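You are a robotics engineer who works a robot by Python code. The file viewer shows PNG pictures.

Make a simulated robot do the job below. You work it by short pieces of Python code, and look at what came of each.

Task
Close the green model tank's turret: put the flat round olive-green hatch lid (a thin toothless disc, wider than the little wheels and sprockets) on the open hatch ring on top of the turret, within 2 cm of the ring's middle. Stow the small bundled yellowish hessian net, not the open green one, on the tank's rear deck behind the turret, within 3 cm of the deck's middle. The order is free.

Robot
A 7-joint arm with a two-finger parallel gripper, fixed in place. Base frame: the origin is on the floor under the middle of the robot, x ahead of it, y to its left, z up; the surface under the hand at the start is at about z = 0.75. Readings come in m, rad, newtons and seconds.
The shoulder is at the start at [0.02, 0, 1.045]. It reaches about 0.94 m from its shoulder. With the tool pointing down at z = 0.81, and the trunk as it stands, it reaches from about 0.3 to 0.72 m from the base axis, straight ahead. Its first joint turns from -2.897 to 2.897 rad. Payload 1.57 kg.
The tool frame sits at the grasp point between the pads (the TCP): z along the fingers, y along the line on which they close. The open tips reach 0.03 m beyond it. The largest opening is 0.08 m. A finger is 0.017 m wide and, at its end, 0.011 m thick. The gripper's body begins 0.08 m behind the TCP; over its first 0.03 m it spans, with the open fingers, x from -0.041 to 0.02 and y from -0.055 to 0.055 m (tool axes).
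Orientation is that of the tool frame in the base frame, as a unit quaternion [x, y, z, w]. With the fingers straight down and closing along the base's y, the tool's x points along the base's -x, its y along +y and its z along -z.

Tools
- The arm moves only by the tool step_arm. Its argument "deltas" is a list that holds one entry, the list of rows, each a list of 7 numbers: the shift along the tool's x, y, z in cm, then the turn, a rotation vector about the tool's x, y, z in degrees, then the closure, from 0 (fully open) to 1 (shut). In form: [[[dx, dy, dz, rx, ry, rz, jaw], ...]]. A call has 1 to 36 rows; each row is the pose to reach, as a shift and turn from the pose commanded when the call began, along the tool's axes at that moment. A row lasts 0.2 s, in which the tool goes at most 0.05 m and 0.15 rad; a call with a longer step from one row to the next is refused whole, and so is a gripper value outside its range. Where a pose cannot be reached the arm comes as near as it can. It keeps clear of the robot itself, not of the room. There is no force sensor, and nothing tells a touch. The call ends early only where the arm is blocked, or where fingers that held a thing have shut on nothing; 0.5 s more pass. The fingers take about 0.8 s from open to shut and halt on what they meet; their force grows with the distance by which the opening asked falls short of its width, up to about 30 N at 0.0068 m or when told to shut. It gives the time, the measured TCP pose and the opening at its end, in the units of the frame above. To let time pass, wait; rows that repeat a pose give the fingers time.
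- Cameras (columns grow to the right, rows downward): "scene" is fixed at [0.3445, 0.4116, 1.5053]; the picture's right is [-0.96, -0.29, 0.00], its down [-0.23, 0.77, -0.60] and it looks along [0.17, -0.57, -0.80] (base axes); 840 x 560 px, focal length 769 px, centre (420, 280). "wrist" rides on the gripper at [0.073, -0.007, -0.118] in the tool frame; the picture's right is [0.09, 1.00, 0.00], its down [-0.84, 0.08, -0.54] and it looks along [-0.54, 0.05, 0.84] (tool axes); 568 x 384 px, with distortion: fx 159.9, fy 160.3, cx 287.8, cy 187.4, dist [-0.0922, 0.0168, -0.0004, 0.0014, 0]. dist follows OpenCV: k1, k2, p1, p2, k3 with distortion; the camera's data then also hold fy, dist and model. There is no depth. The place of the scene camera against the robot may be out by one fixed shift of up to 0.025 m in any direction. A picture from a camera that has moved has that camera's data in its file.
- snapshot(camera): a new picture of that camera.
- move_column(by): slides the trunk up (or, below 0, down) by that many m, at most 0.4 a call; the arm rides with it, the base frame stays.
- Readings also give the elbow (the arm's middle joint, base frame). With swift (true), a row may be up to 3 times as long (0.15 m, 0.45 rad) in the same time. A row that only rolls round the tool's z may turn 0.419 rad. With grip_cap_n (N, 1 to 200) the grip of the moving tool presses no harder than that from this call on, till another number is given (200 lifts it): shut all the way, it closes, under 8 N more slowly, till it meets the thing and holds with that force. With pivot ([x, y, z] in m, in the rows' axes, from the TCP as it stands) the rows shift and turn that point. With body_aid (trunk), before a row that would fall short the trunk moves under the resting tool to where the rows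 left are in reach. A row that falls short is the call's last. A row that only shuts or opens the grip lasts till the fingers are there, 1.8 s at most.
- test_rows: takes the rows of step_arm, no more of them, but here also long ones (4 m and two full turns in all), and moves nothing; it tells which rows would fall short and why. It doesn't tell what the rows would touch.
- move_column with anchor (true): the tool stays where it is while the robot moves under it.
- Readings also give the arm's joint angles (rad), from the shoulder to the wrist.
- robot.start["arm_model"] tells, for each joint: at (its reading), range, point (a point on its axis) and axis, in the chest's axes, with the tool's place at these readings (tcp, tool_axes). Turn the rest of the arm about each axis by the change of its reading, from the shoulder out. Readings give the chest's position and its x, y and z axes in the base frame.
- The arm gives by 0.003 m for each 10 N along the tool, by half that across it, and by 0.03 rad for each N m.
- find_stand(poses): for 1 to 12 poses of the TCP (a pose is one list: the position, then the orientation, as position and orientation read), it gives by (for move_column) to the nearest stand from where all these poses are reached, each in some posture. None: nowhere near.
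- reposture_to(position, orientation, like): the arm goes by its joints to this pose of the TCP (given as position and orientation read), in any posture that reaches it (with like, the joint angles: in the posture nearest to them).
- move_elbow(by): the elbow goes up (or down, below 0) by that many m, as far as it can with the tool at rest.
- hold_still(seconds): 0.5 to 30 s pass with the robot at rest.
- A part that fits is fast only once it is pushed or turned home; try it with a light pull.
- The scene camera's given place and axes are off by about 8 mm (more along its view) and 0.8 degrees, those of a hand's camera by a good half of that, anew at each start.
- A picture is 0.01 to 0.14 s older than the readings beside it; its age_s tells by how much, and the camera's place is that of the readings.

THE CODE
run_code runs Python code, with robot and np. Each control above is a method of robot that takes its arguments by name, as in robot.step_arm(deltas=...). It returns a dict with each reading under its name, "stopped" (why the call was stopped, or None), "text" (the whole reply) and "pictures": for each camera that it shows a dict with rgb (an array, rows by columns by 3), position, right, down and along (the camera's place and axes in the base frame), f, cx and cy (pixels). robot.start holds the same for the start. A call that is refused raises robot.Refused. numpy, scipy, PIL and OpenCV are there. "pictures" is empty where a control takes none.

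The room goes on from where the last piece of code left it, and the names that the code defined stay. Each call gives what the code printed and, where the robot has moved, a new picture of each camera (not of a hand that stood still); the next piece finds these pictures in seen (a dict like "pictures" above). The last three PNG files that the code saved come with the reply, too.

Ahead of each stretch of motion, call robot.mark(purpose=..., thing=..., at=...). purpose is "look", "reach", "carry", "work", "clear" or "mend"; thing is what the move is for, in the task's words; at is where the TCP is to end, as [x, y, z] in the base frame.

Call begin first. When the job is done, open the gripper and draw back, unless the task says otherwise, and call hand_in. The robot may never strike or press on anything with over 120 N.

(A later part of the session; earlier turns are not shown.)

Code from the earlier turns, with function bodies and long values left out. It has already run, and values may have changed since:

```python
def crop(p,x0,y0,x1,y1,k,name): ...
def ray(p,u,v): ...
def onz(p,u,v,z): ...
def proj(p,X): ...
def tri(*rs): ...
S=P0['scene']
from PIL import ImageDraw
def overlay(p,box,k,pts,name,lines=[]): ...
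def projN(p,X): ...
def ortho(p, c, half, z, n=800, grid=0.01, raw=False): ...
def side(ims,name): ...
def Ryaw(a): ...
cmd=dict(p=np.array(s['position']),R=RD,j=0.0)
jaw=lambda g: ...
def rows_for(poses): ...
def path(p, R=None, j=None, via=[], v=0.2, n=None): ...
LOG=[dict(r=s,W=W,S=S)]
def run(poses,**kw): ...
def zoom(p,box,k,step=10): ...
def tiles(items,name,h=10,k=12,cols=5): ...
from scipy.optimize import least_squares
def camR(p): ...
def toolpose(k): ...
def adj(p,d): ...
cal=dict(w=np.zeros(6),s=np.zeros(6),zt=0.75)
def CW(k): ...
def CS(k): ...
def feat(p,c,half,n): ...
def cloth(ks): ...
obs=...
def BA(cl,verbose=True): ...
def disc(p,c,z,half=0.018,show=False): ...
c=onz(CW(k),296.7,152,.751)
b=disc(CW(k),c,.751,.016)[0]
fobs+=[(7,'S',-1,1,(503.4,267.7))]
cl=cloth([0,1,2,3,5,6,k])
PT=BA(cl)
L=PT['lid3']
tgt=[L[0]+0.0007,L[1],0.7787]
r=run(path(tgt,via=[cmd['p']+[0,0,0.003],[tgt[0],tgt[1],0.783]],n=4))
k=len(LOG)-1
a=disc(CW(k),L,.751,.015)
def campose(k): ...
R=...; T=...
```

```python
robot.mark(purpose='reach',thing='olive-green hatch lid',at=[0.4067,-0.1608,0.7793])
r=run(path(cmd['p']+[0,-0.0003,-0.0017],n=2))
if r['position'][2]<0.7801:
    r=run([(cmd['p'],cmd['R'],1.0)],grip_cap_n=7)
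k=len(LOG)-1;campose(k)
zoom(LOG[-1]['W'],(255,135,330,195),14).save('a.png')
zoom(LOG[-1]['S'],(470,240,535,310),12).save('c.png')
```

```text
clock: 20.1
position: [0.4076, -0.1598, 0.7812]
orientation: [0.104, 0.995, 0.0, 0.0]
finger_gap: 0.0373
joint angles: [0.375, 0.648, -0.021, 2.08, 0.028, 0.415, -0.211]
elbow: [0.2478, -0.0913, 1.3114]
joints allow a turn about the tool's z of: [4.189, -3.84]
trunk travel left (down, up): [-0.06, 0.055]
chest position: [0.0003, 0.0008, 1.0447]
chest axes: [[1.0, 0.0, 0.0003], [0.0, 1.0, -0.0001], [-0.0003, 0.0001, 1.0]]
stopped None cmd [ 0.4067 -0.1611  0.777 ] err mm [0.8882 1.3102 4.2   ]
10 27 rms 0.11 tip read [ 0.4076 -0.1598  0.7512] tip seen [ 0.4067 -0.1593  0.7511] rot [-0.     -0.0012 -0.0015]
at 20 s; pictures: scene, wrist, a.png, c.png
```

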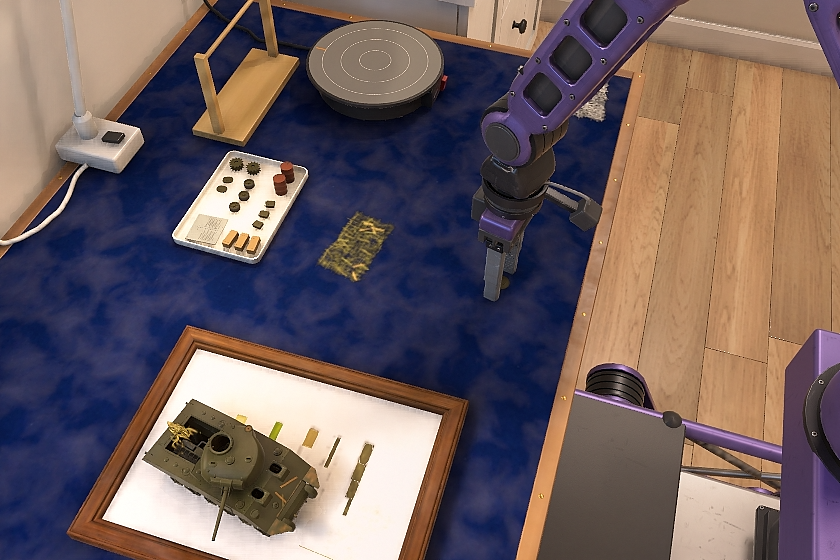

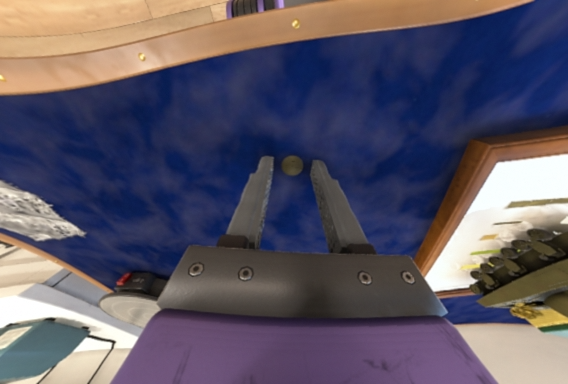

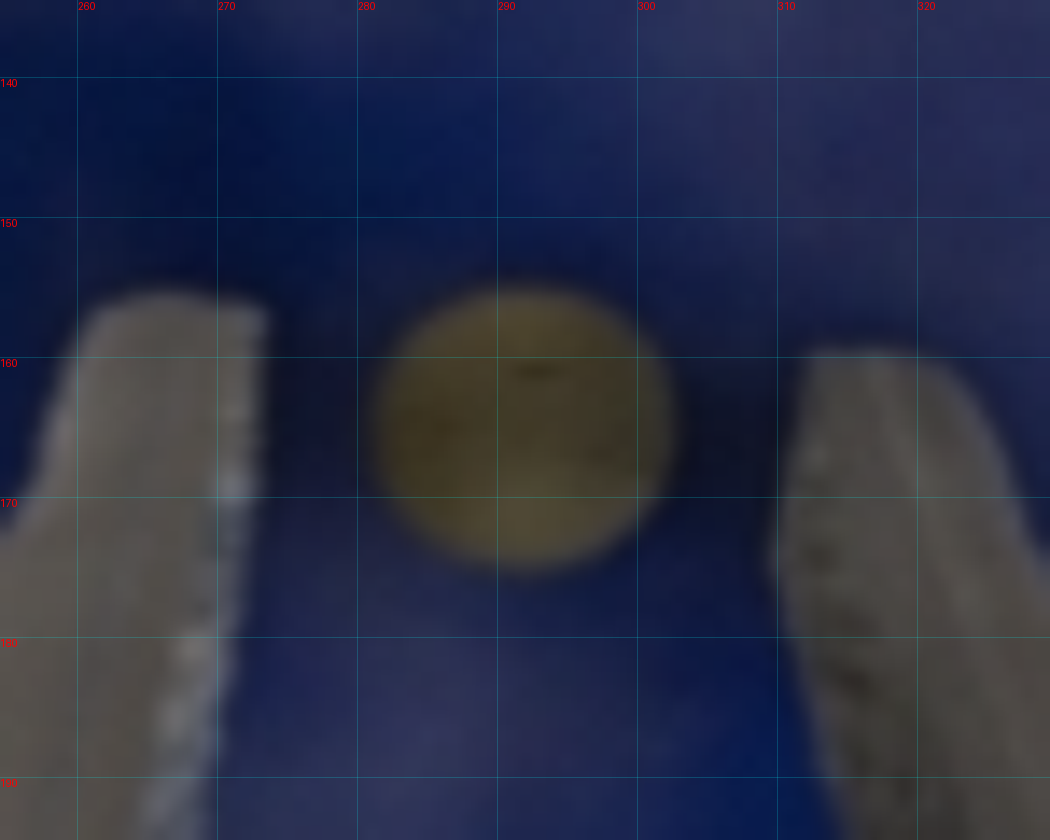

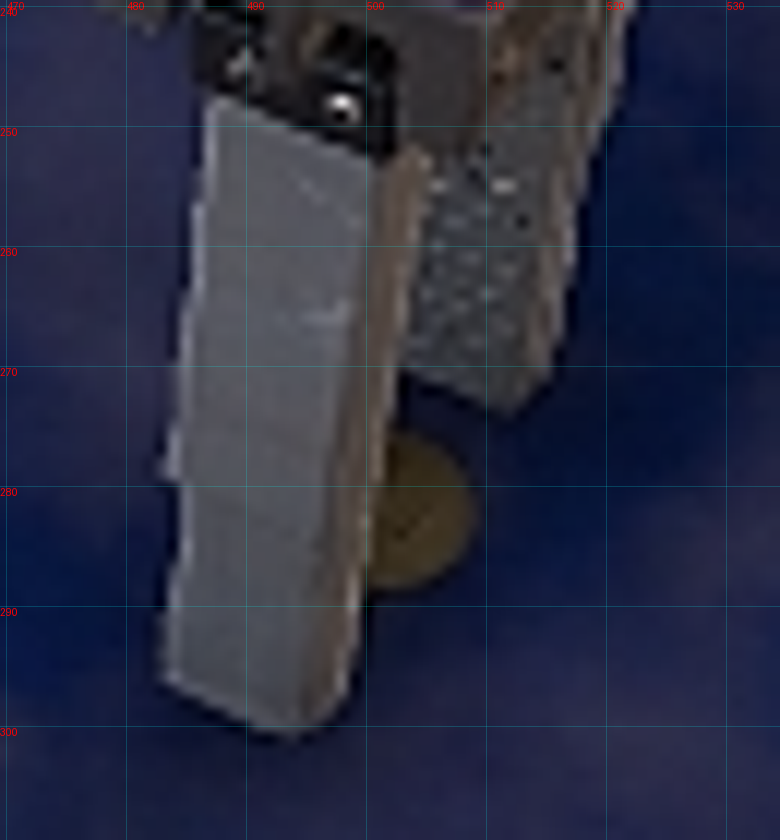

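```python
robot.mark(purpose='reach',thing='olive-green hatch lid',at=[0.4067,-0.1608,0.7805])
p=cmd['p']+[0,0.0003,0.0024]
r=run([(p,cmd['R'],cmd['j']),(p,cmd['R'],1.0)],grip_cap_n=7)
k=len(LOG)-1;campose(k)
zoom(LOG[-1]['W'],(255,135,330,195),14).save('a.png')
zoom(LOG[-1]['S'],(470,240,535,310),12).save('c.png')
```

```text
clock: 21.8
position: [0.4071, -0.1599, 0.7797]
orientation: [0.104, 0.995, 0.0, 0.0]
finger_gap: 0.0208
joint angles: [0.379, 0.646, -0.017, 2.082, 0.03, 0.417, -0.213]
elbow: [0.2478, -0.0913, 1.3114]
joints allow a turn about the tool's z of: [4.189, -3.84]
trunk travel left (down, up): [-0.06, 0.055]
chest position: [0.0006, 0.0007, 1.0446]
chest axes: [[1.0, 0.0, 0.0], [0.0, 1.0, 0.0], [0.0, 0.0, 1.0]]
stopped None cmd [ 0.4067 -0.1608  0.7794] err mm [0.3882 0.9102 0.3   ]
11 30 rms 0.13 tip read [ 0.407  -0.1598  0.7497] tip seen [ 0.4075 -0.1591  0.7486] rot [-0.0014  0.0008 -0.0003]
at 22 s; pictures: scene, wrist, a.png, c.png
```

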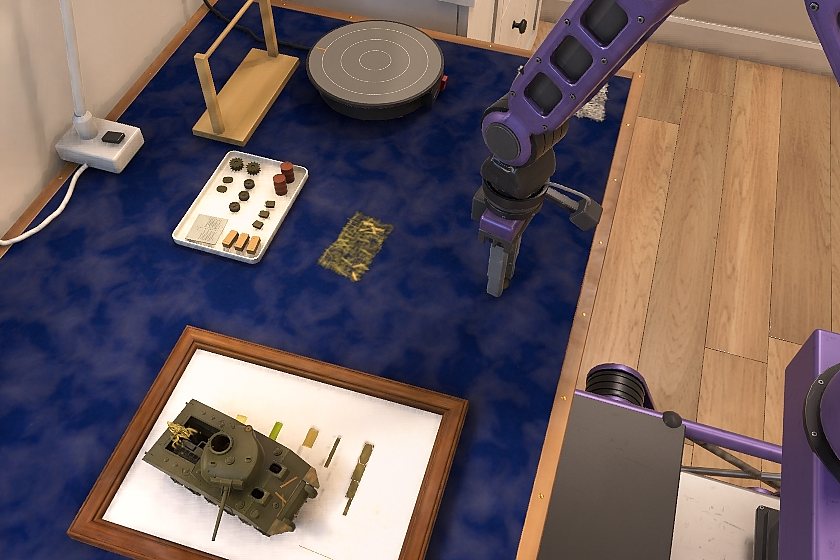

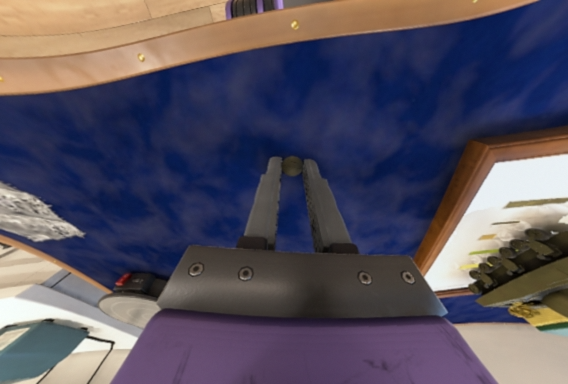

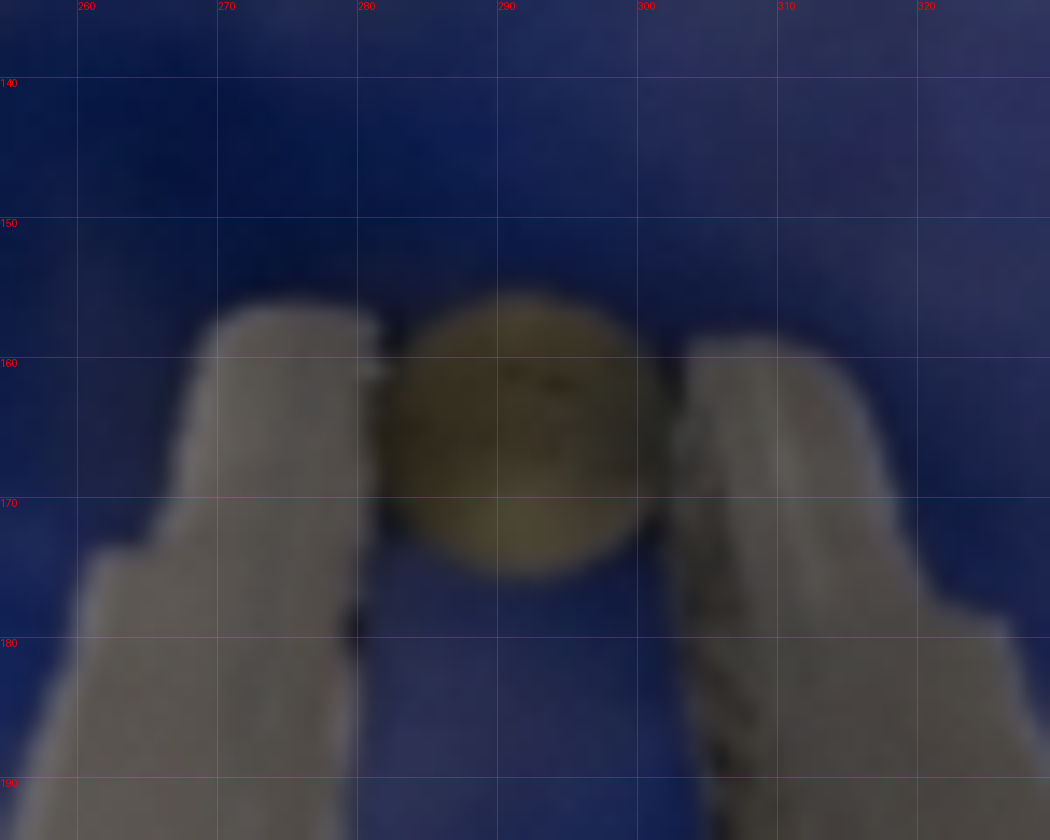

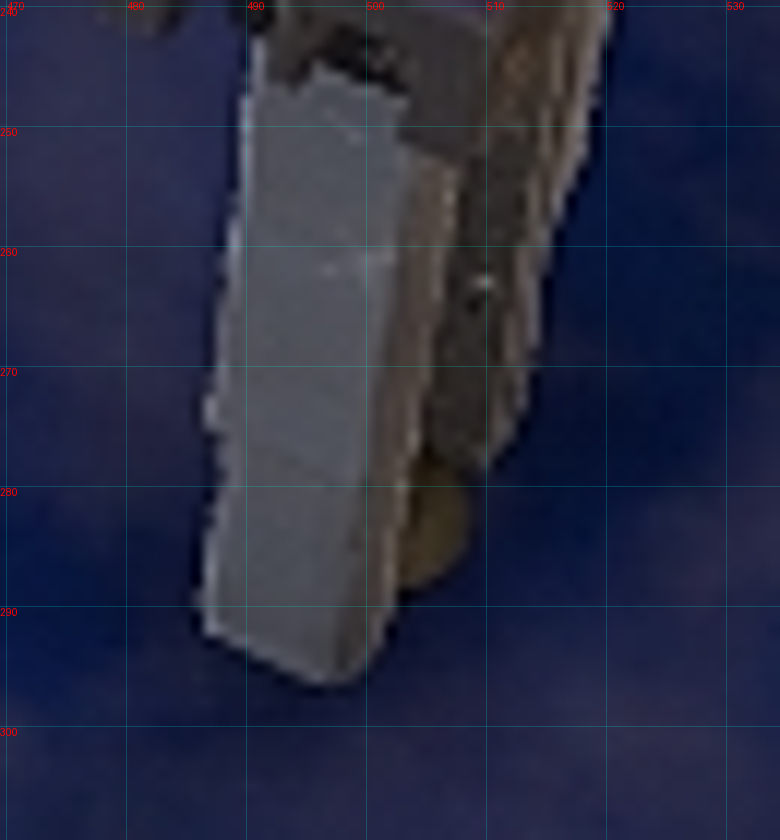

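```python
robot.mark(purpose='carry',thing='olive-green hatch lid',at=[0.603,0.1694,0.864])
ps=path([0.6033,0.1695,0.873],via=[[0.4067,-0.1608,0.87],[0.4067,-0.1608,0.92],[0.6033,0.1695,0.94],[0.6033,0.1695,0.925]],v=0.22)
print(np.array([p[0] for p in ps]))
r=run(ps)
k=len(LOG)-1;campose(k)
zoom(LOG[-1]['W'],(250,125,335,195),13).save('a.png')
zoom(LOG[-1]['S'],(180,400,260,480),12).save('c.png')
```

```text
[[ 0.4067 -0.1608  0.7842]
 [ 0.4068 -0.1606  0.7978]
 [ 0.4082 -0.1583  0.8189]
 [ 0.4138 -0.1489  0.8443]
 [ 0.4259 -0.1286  0.8671]
 [ 0.4427 -0.1004  0.8843]
 [ 0.4621 -0.0677  0.8971]
 [ 0.483  -0.0326  0.9065]
 [ 0.5045  0.0034  0.9132]
 [ 0.5258  0.0392  0.9176]
 [ 0.5463  0.0737  0.9196]
 [ 0.5653  0.1056  0.9191]
 [ 0.5821  0.1339  0.9155]
 [ 0.5955  0.1565  0.9071]
 [ 0.6024  0.168   0.8913]
 [ 0.6033  0.1695  0.8778]
 [ 0.6033  0.1695  0.873 ]]
clock: 25.6
position: [0.6037, 0.1691, 0.8728]
orientation: [0.104, 0.995, 0.0, 0.0]
finger_gap: 0.0205
joint angles: [-0.267, 0.846, 0.026, 1.293, -0.021, 1.004, 0.503]
elbow: [0.3015, 0.078, 1.2569]
joints allow a turn about the tool's z of: [2.967, -4.014]
trunk travel left (down, up): [-0.06, 0.055]
chest position: [0.0007, 0.0007, 1.0447]
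chest axes: [[1.0, 0.0, -0.0001], [0.0, 1.0, 0.0], [0.0001, 0.0, 1.0]]
stopped None cmd [0.6033 0.1695 0.873 ] err mm [ 0.4 -0.4 -0.2]
12 29 rms 0.16 tip read [0.6036 0.1692 0.8428] tip seen [0.6025 0.1709 0.8435] rot [-0.0019 -0.0002 -0.0008]
at 26 s; pictures: scene, wrist, a.png, c.png
```

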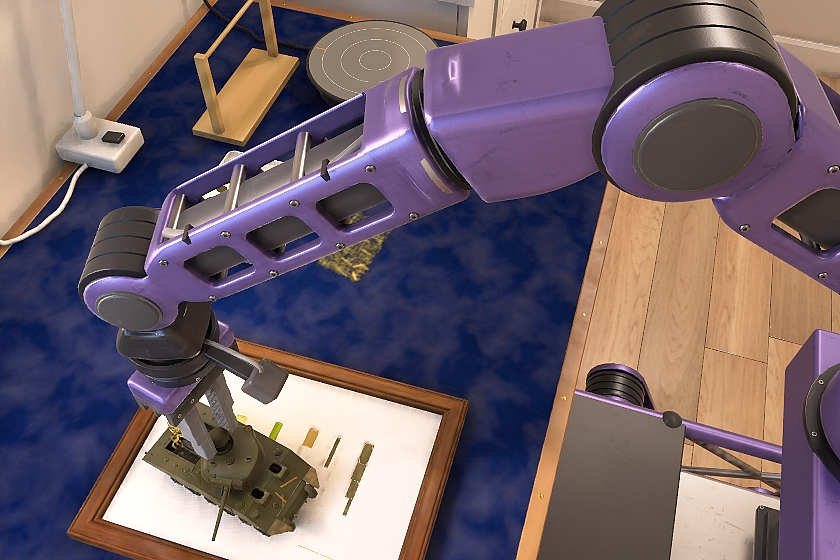

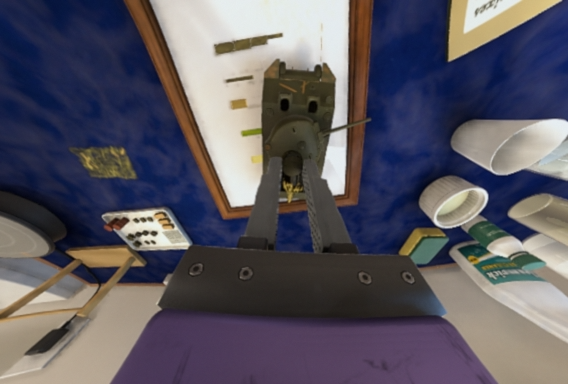

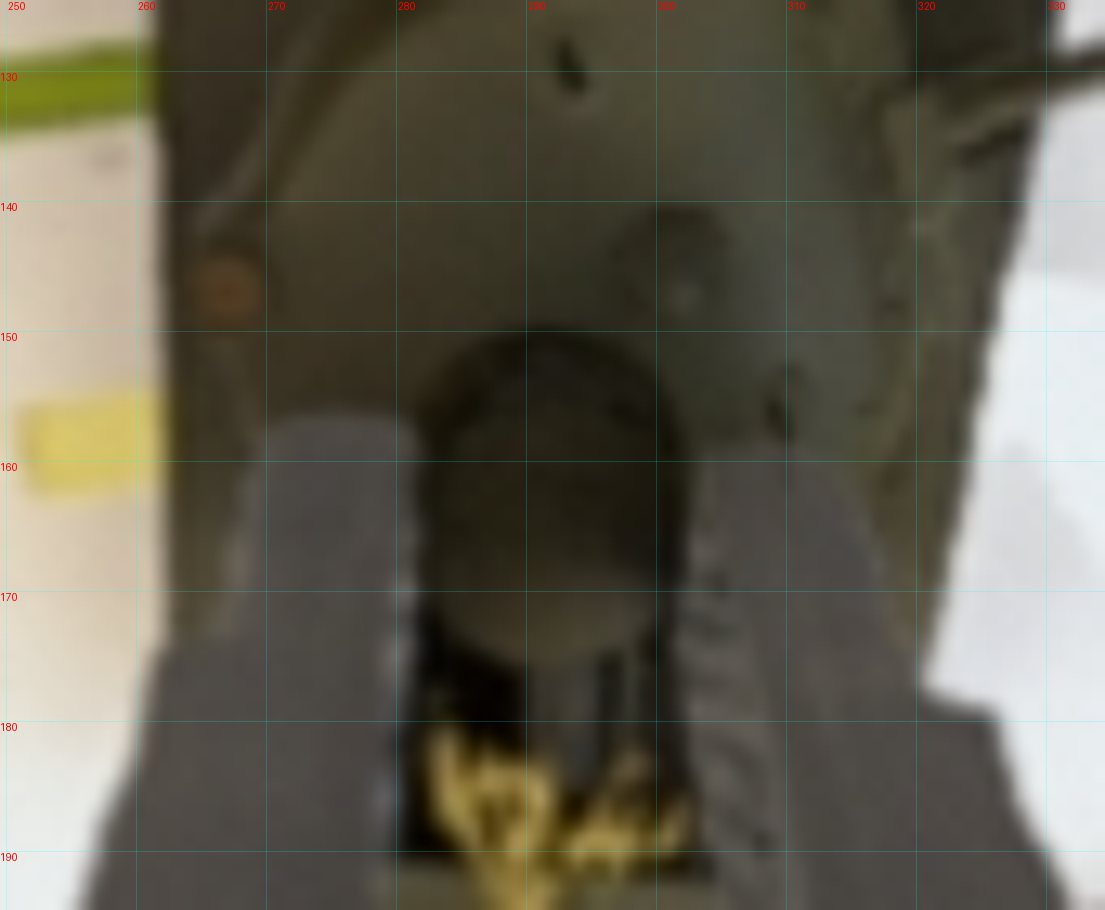

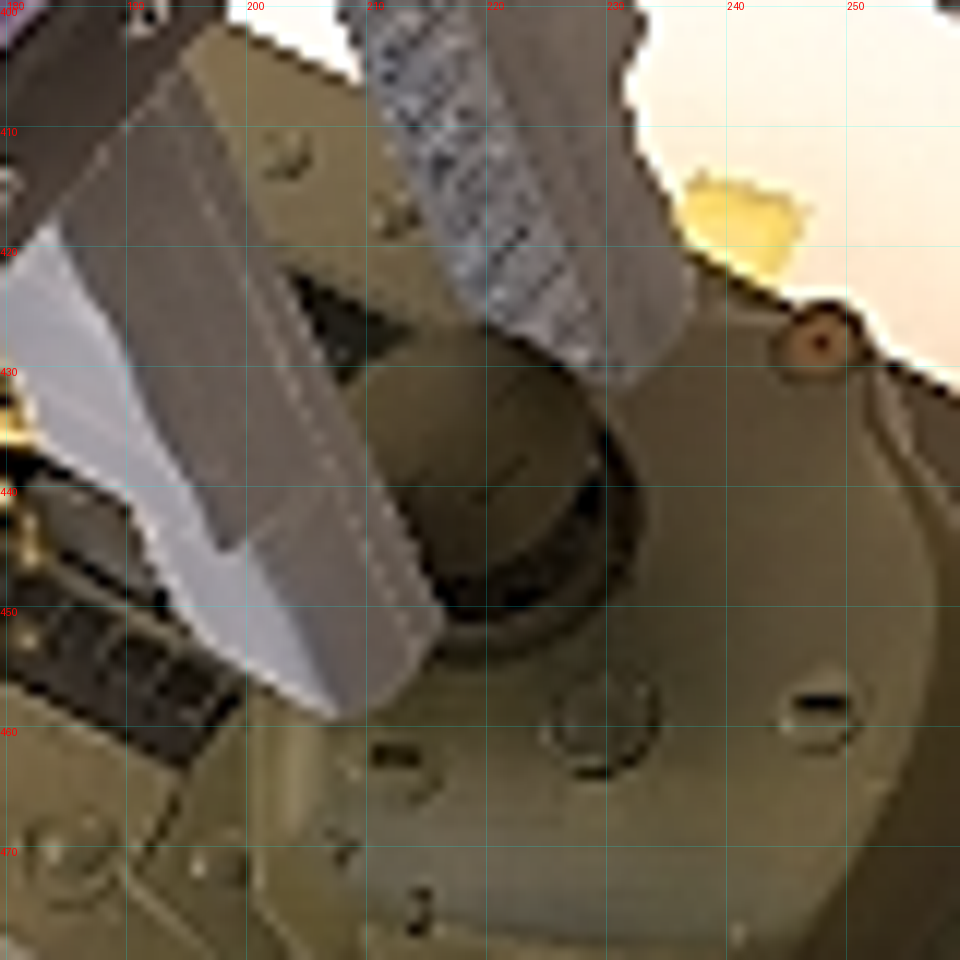

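```python
def bright(p,g=0.55):
    q=dict(p);q['rgb']=(255*(p['rgb']/255.)**g).astype(np.uint8);return q
def circ(c,r):return [np.array(c)+r*np.array([np.cos(t),np.sin(t),0]) for t in np.linspace(0,2*np.pi,60)]
cw=CW(k);T,R=toolpose(k)
print('ant',onz(cw,266.9,146.6,PT['ant'][2])-PT['ant'])
for i,uv in((3,(269.7,92.1)),):print('ant',i,onz(CW(i),*uv,PT['ant'][2])-PT['ant'])
zl=T[2]-0.0287
print('lid W',onz(cw,291.6,165.4,zl),'lid S',onz(CS(k),217.5,437.5,zl),'ring',PT['ring'])
def oc(p,z,cs):
    c=PT['ring'];h=0.02;n=600;im=ortho(bright(p),c,h,z,n,0.005);d=ImageDraw.Draw(im)
    for cc,r in cs:
        for X in circ(cc,r)[::2]:
            u,v=(c[1]+h-X[1])/(2*h)*(n-1),(c[0]+h-X[0])/(2*h)*(n-1);d.ellipse((u-1,v-1,u+1,v+1),fill=(255,0,0))
    return im
side([oc(p,zl,[(PT['ring'],.0106)]) for p in(CS(k),cw)],'a.png')
side([oc(p,PT['ring'][2],[(PT['ring'],.0087),(PT['ring'],.011)]) for p in(CS(k),cw)],'b.png')
```

```text
ant [ 0.0007 -0.0012  0.    ]
ant 3 [0.0011 0.0009 0.    ]
lid W [0.6039 0.1682 0.8441] lid S [0.6032 0.1695 0.8441] ring [0.6029 0.1694 0.8327]
at 26 s; pictures: a.png, b.png
```

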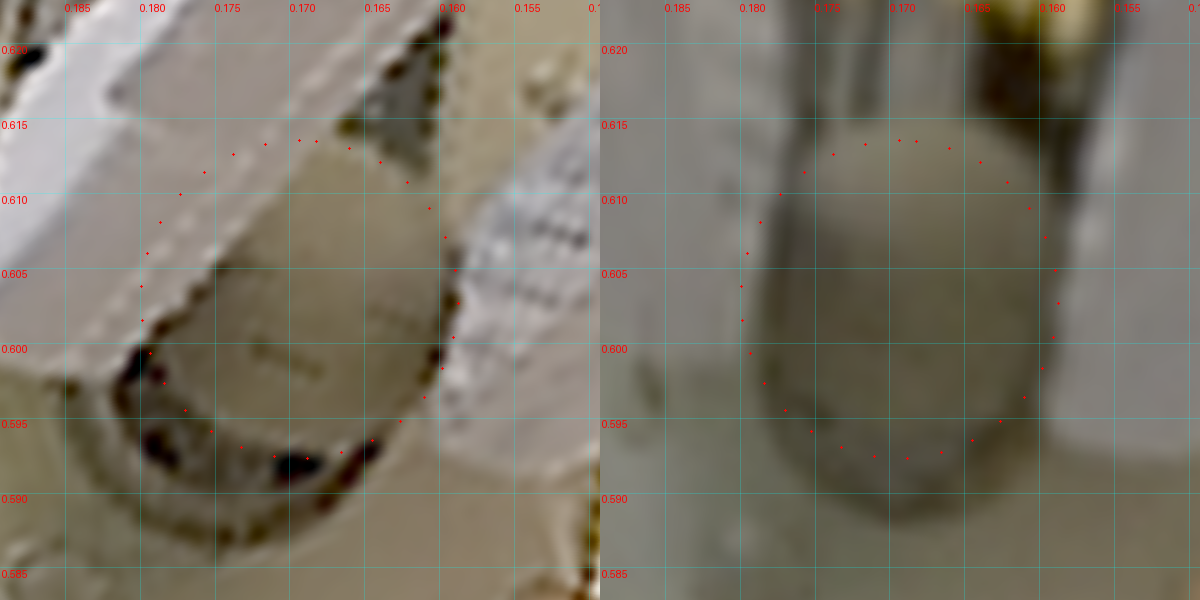

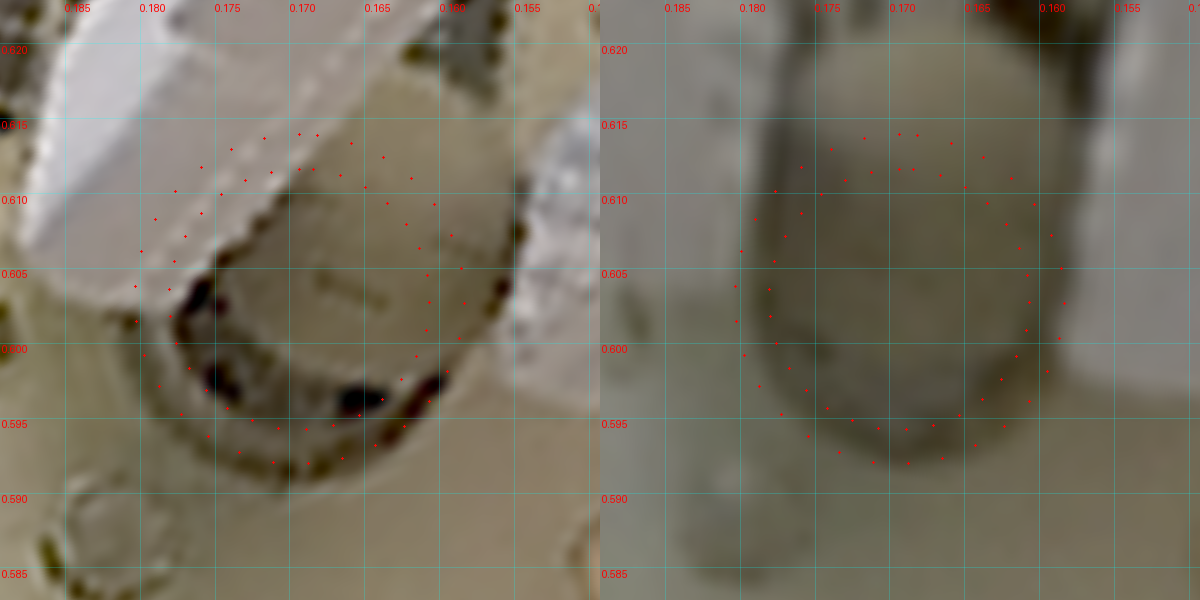

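```python
robot.mark(purpose='carry',thing='olive-green hatch lid',at=[0.6031,0.1695,0.8636])
r=run(path([0.6031,0.1695,0.8636],n=4))
k=len(LOG)-1;campose(k);cw=CW(k);T,R=toolpose(k)
side([oc(p,T[2]-0.0287,[(PT['ring'],.0106)]) for p in(CS(k),cw)],'a.png')
side([zoom(bright(LOG[-1]['S']),(195,415,255,475),10),zoom(bright(LOG[-1]['W']),(260,135,320,195),10)],'c.png')
```

```text
clock: 26.6
position: [0.6032, 0.169, 0.864]
orientation: [0.104, 0.995, 0.0, 0.0]
finger_gap: 0.0205
joint angles: [-0.267, 0.857, 0.026, 1.302, -0.021, 0.984, 0.503]
elbow: [0.3044, 0.0789, 1.2534]
joints allow a turn about the tool's z of: [2.967, -4.014]
trunk travel left (down, up): [-0.06, 0.055]
chest position: [0.0005, 0.0007, 1.0447]
chest axes: [[1.0, 0.0, 0.0001], [0.0, 1.0, 0.0], [-0.0001, 0.0, 1.0]]
stopped None cmd [0.6031 0.1695 0.8636] err mm [ 0.1 -0.5  0.4]
13 28 rms 0.19 tip read [0.6031 0.1691 0.834 ] tip seen [0.6027 0.1694 0.8341] rot [-0.002   0.0008 -0.0008]
at 27 s; pictures: scene, wrist, a.png, c.png
```

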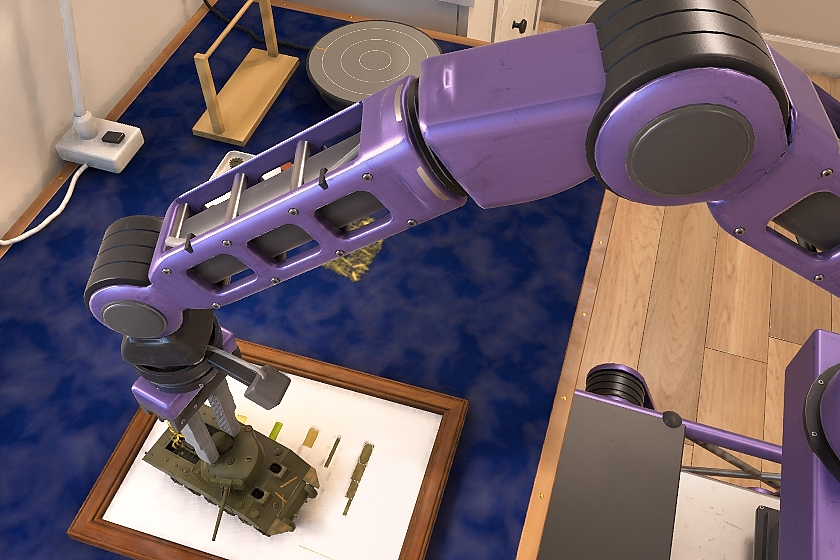

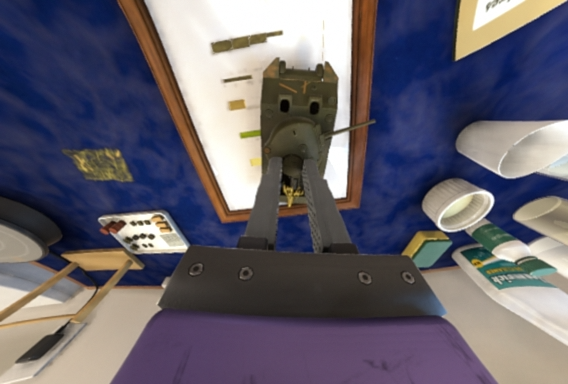

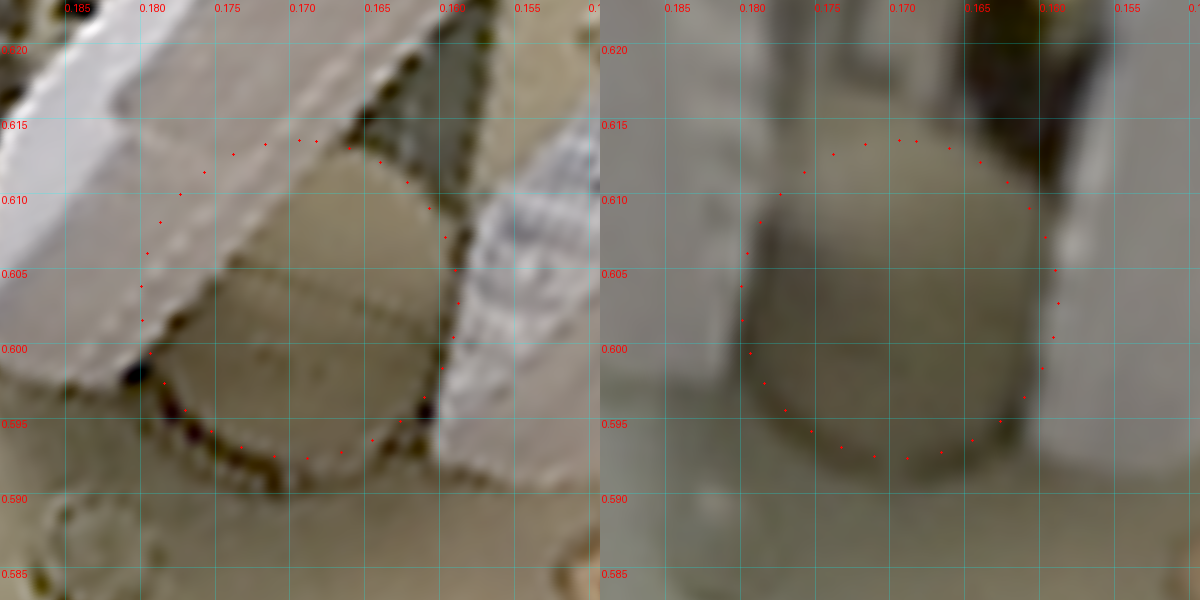

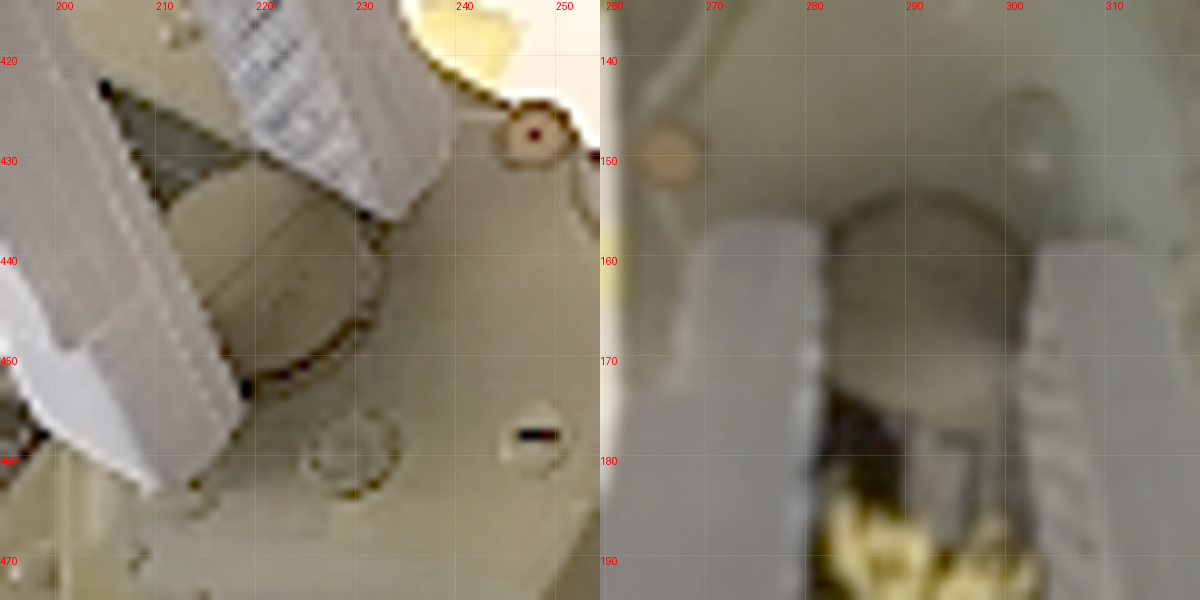

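```python
robot.mark(purpose='clear',thing='olive-green hatch lid',at=[0.595,0.14,0.97])
first=[(cmd['p'],cmd['R'],jaw(0.034))]
cmd['j']=jaw(0.034)
ps=first+path([0.595,0.14,0.97],j=0.0,via=[cmd['p']+[0,0,0.07]],v=0.14)
r=run(ps)
k=len(LOG)-1
side([zoom(bright(S,.7),(135,390,275,500),5),zoom(bright(LOG[-1]['S'],.7),(135,390,275,500),5)],'a.png')
side([oc(p,0.835,[(PT['ring'],.0106)]) for p in(CS(k),CW(k))],'b.png')
side([ortho(bright(c,.7),(0.64,0.163),0.055,0.812,650) for c in (CS(k),CW(k))],'c.png')
def netpx(p,c):
    a=p['rgb'].astype(float);u,v=projN(p,c);yy,xx=np.mgrid[:a.shape[0],:a.shape[1]]
    rad=np.linalg.norm(projN(p,np.array(c)+[0,.022,0])-[u,v])
    m=(np.hypot(xx-u,yy-v)<rad)&(a[...,0]>125)&(a[...,0]-a[...,2]>60);return xx[m].mean(),yy[m].mean()
X,e=tri(*[ray(p,*netpx(p,[.655,.163,.812])) for p in(CS(k),CW(k))]);print('net',X,e)
mid=((PT['r1']+PT['r2'])/2+PT['h3']+(PT['h1']-PT['h2'])/2)/2;print('deck middle',mid,np.linalg.norm((X-mid)[:2]))
```

```text
clock: 28.8
position: [0.594, 0.1412, 0.972]
orientation: [0.104, 0.995, 0.002, 0.002]
finger_gap: 0.0777
joint angles: [-0.223, 0.682, 0.024, 1.297, -0.014, 1.159, 0.456]
elbow: [0.2686, 0.0561, 1.3007]
joints allow a turn about the tool's z of: [2.967, -3.84]
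trunk travel left (down, up): [-0.06, 0.055]
chest position: [0.0004, 0.0007, 1.0447]
chest axes: [[1.0, 0.0, 0.0002], [0.0, 1.0, 0.0], [-0.0002, 0.0, 1.0]]
stopped None cmd [0.595 0.14  0.97 ] err mm [-1.   1.2  2. ]
net [0.6578 0.1604 0.8043] [0.0006472482128288509, 0.0006472482128285596]
deck middle [0.6467 0.1642 0.8071] 0.011801578378653182
at 29 s; pictures: scene, wrist, a.png, b.png, c.png
```

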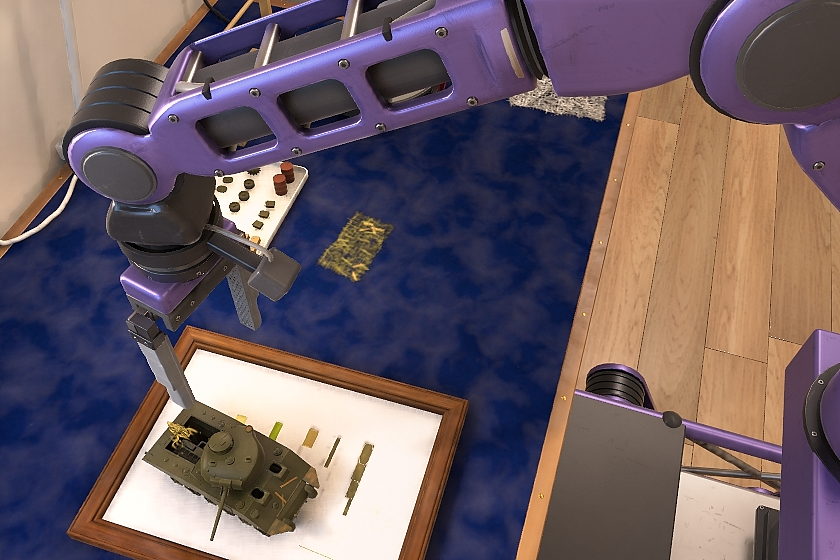

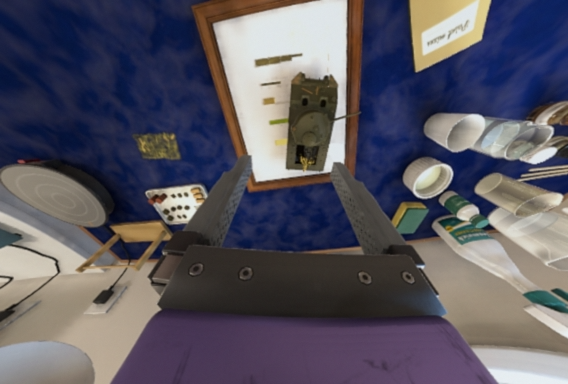

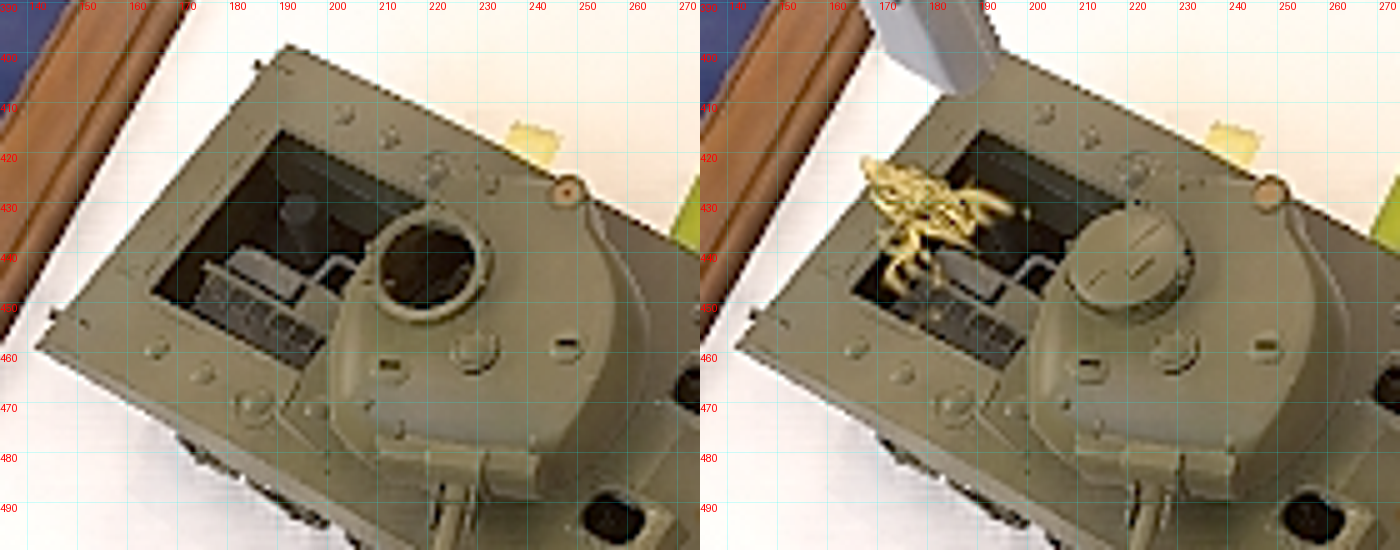

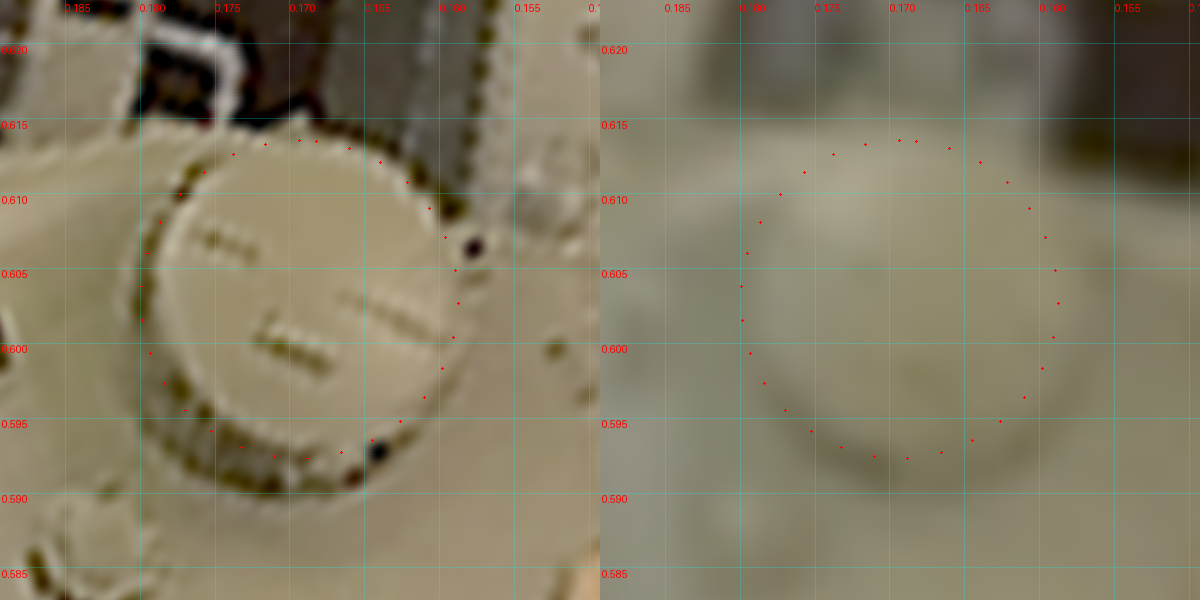

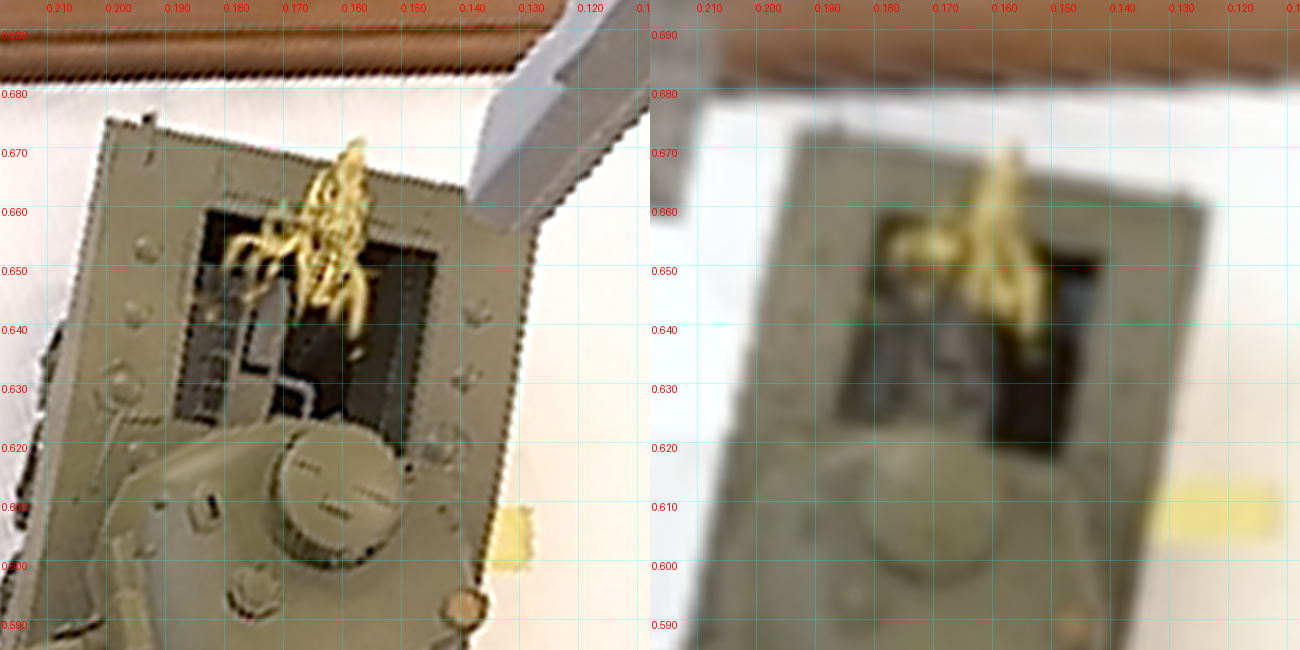

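Request:
hand_in()

```text
Handed in.
```

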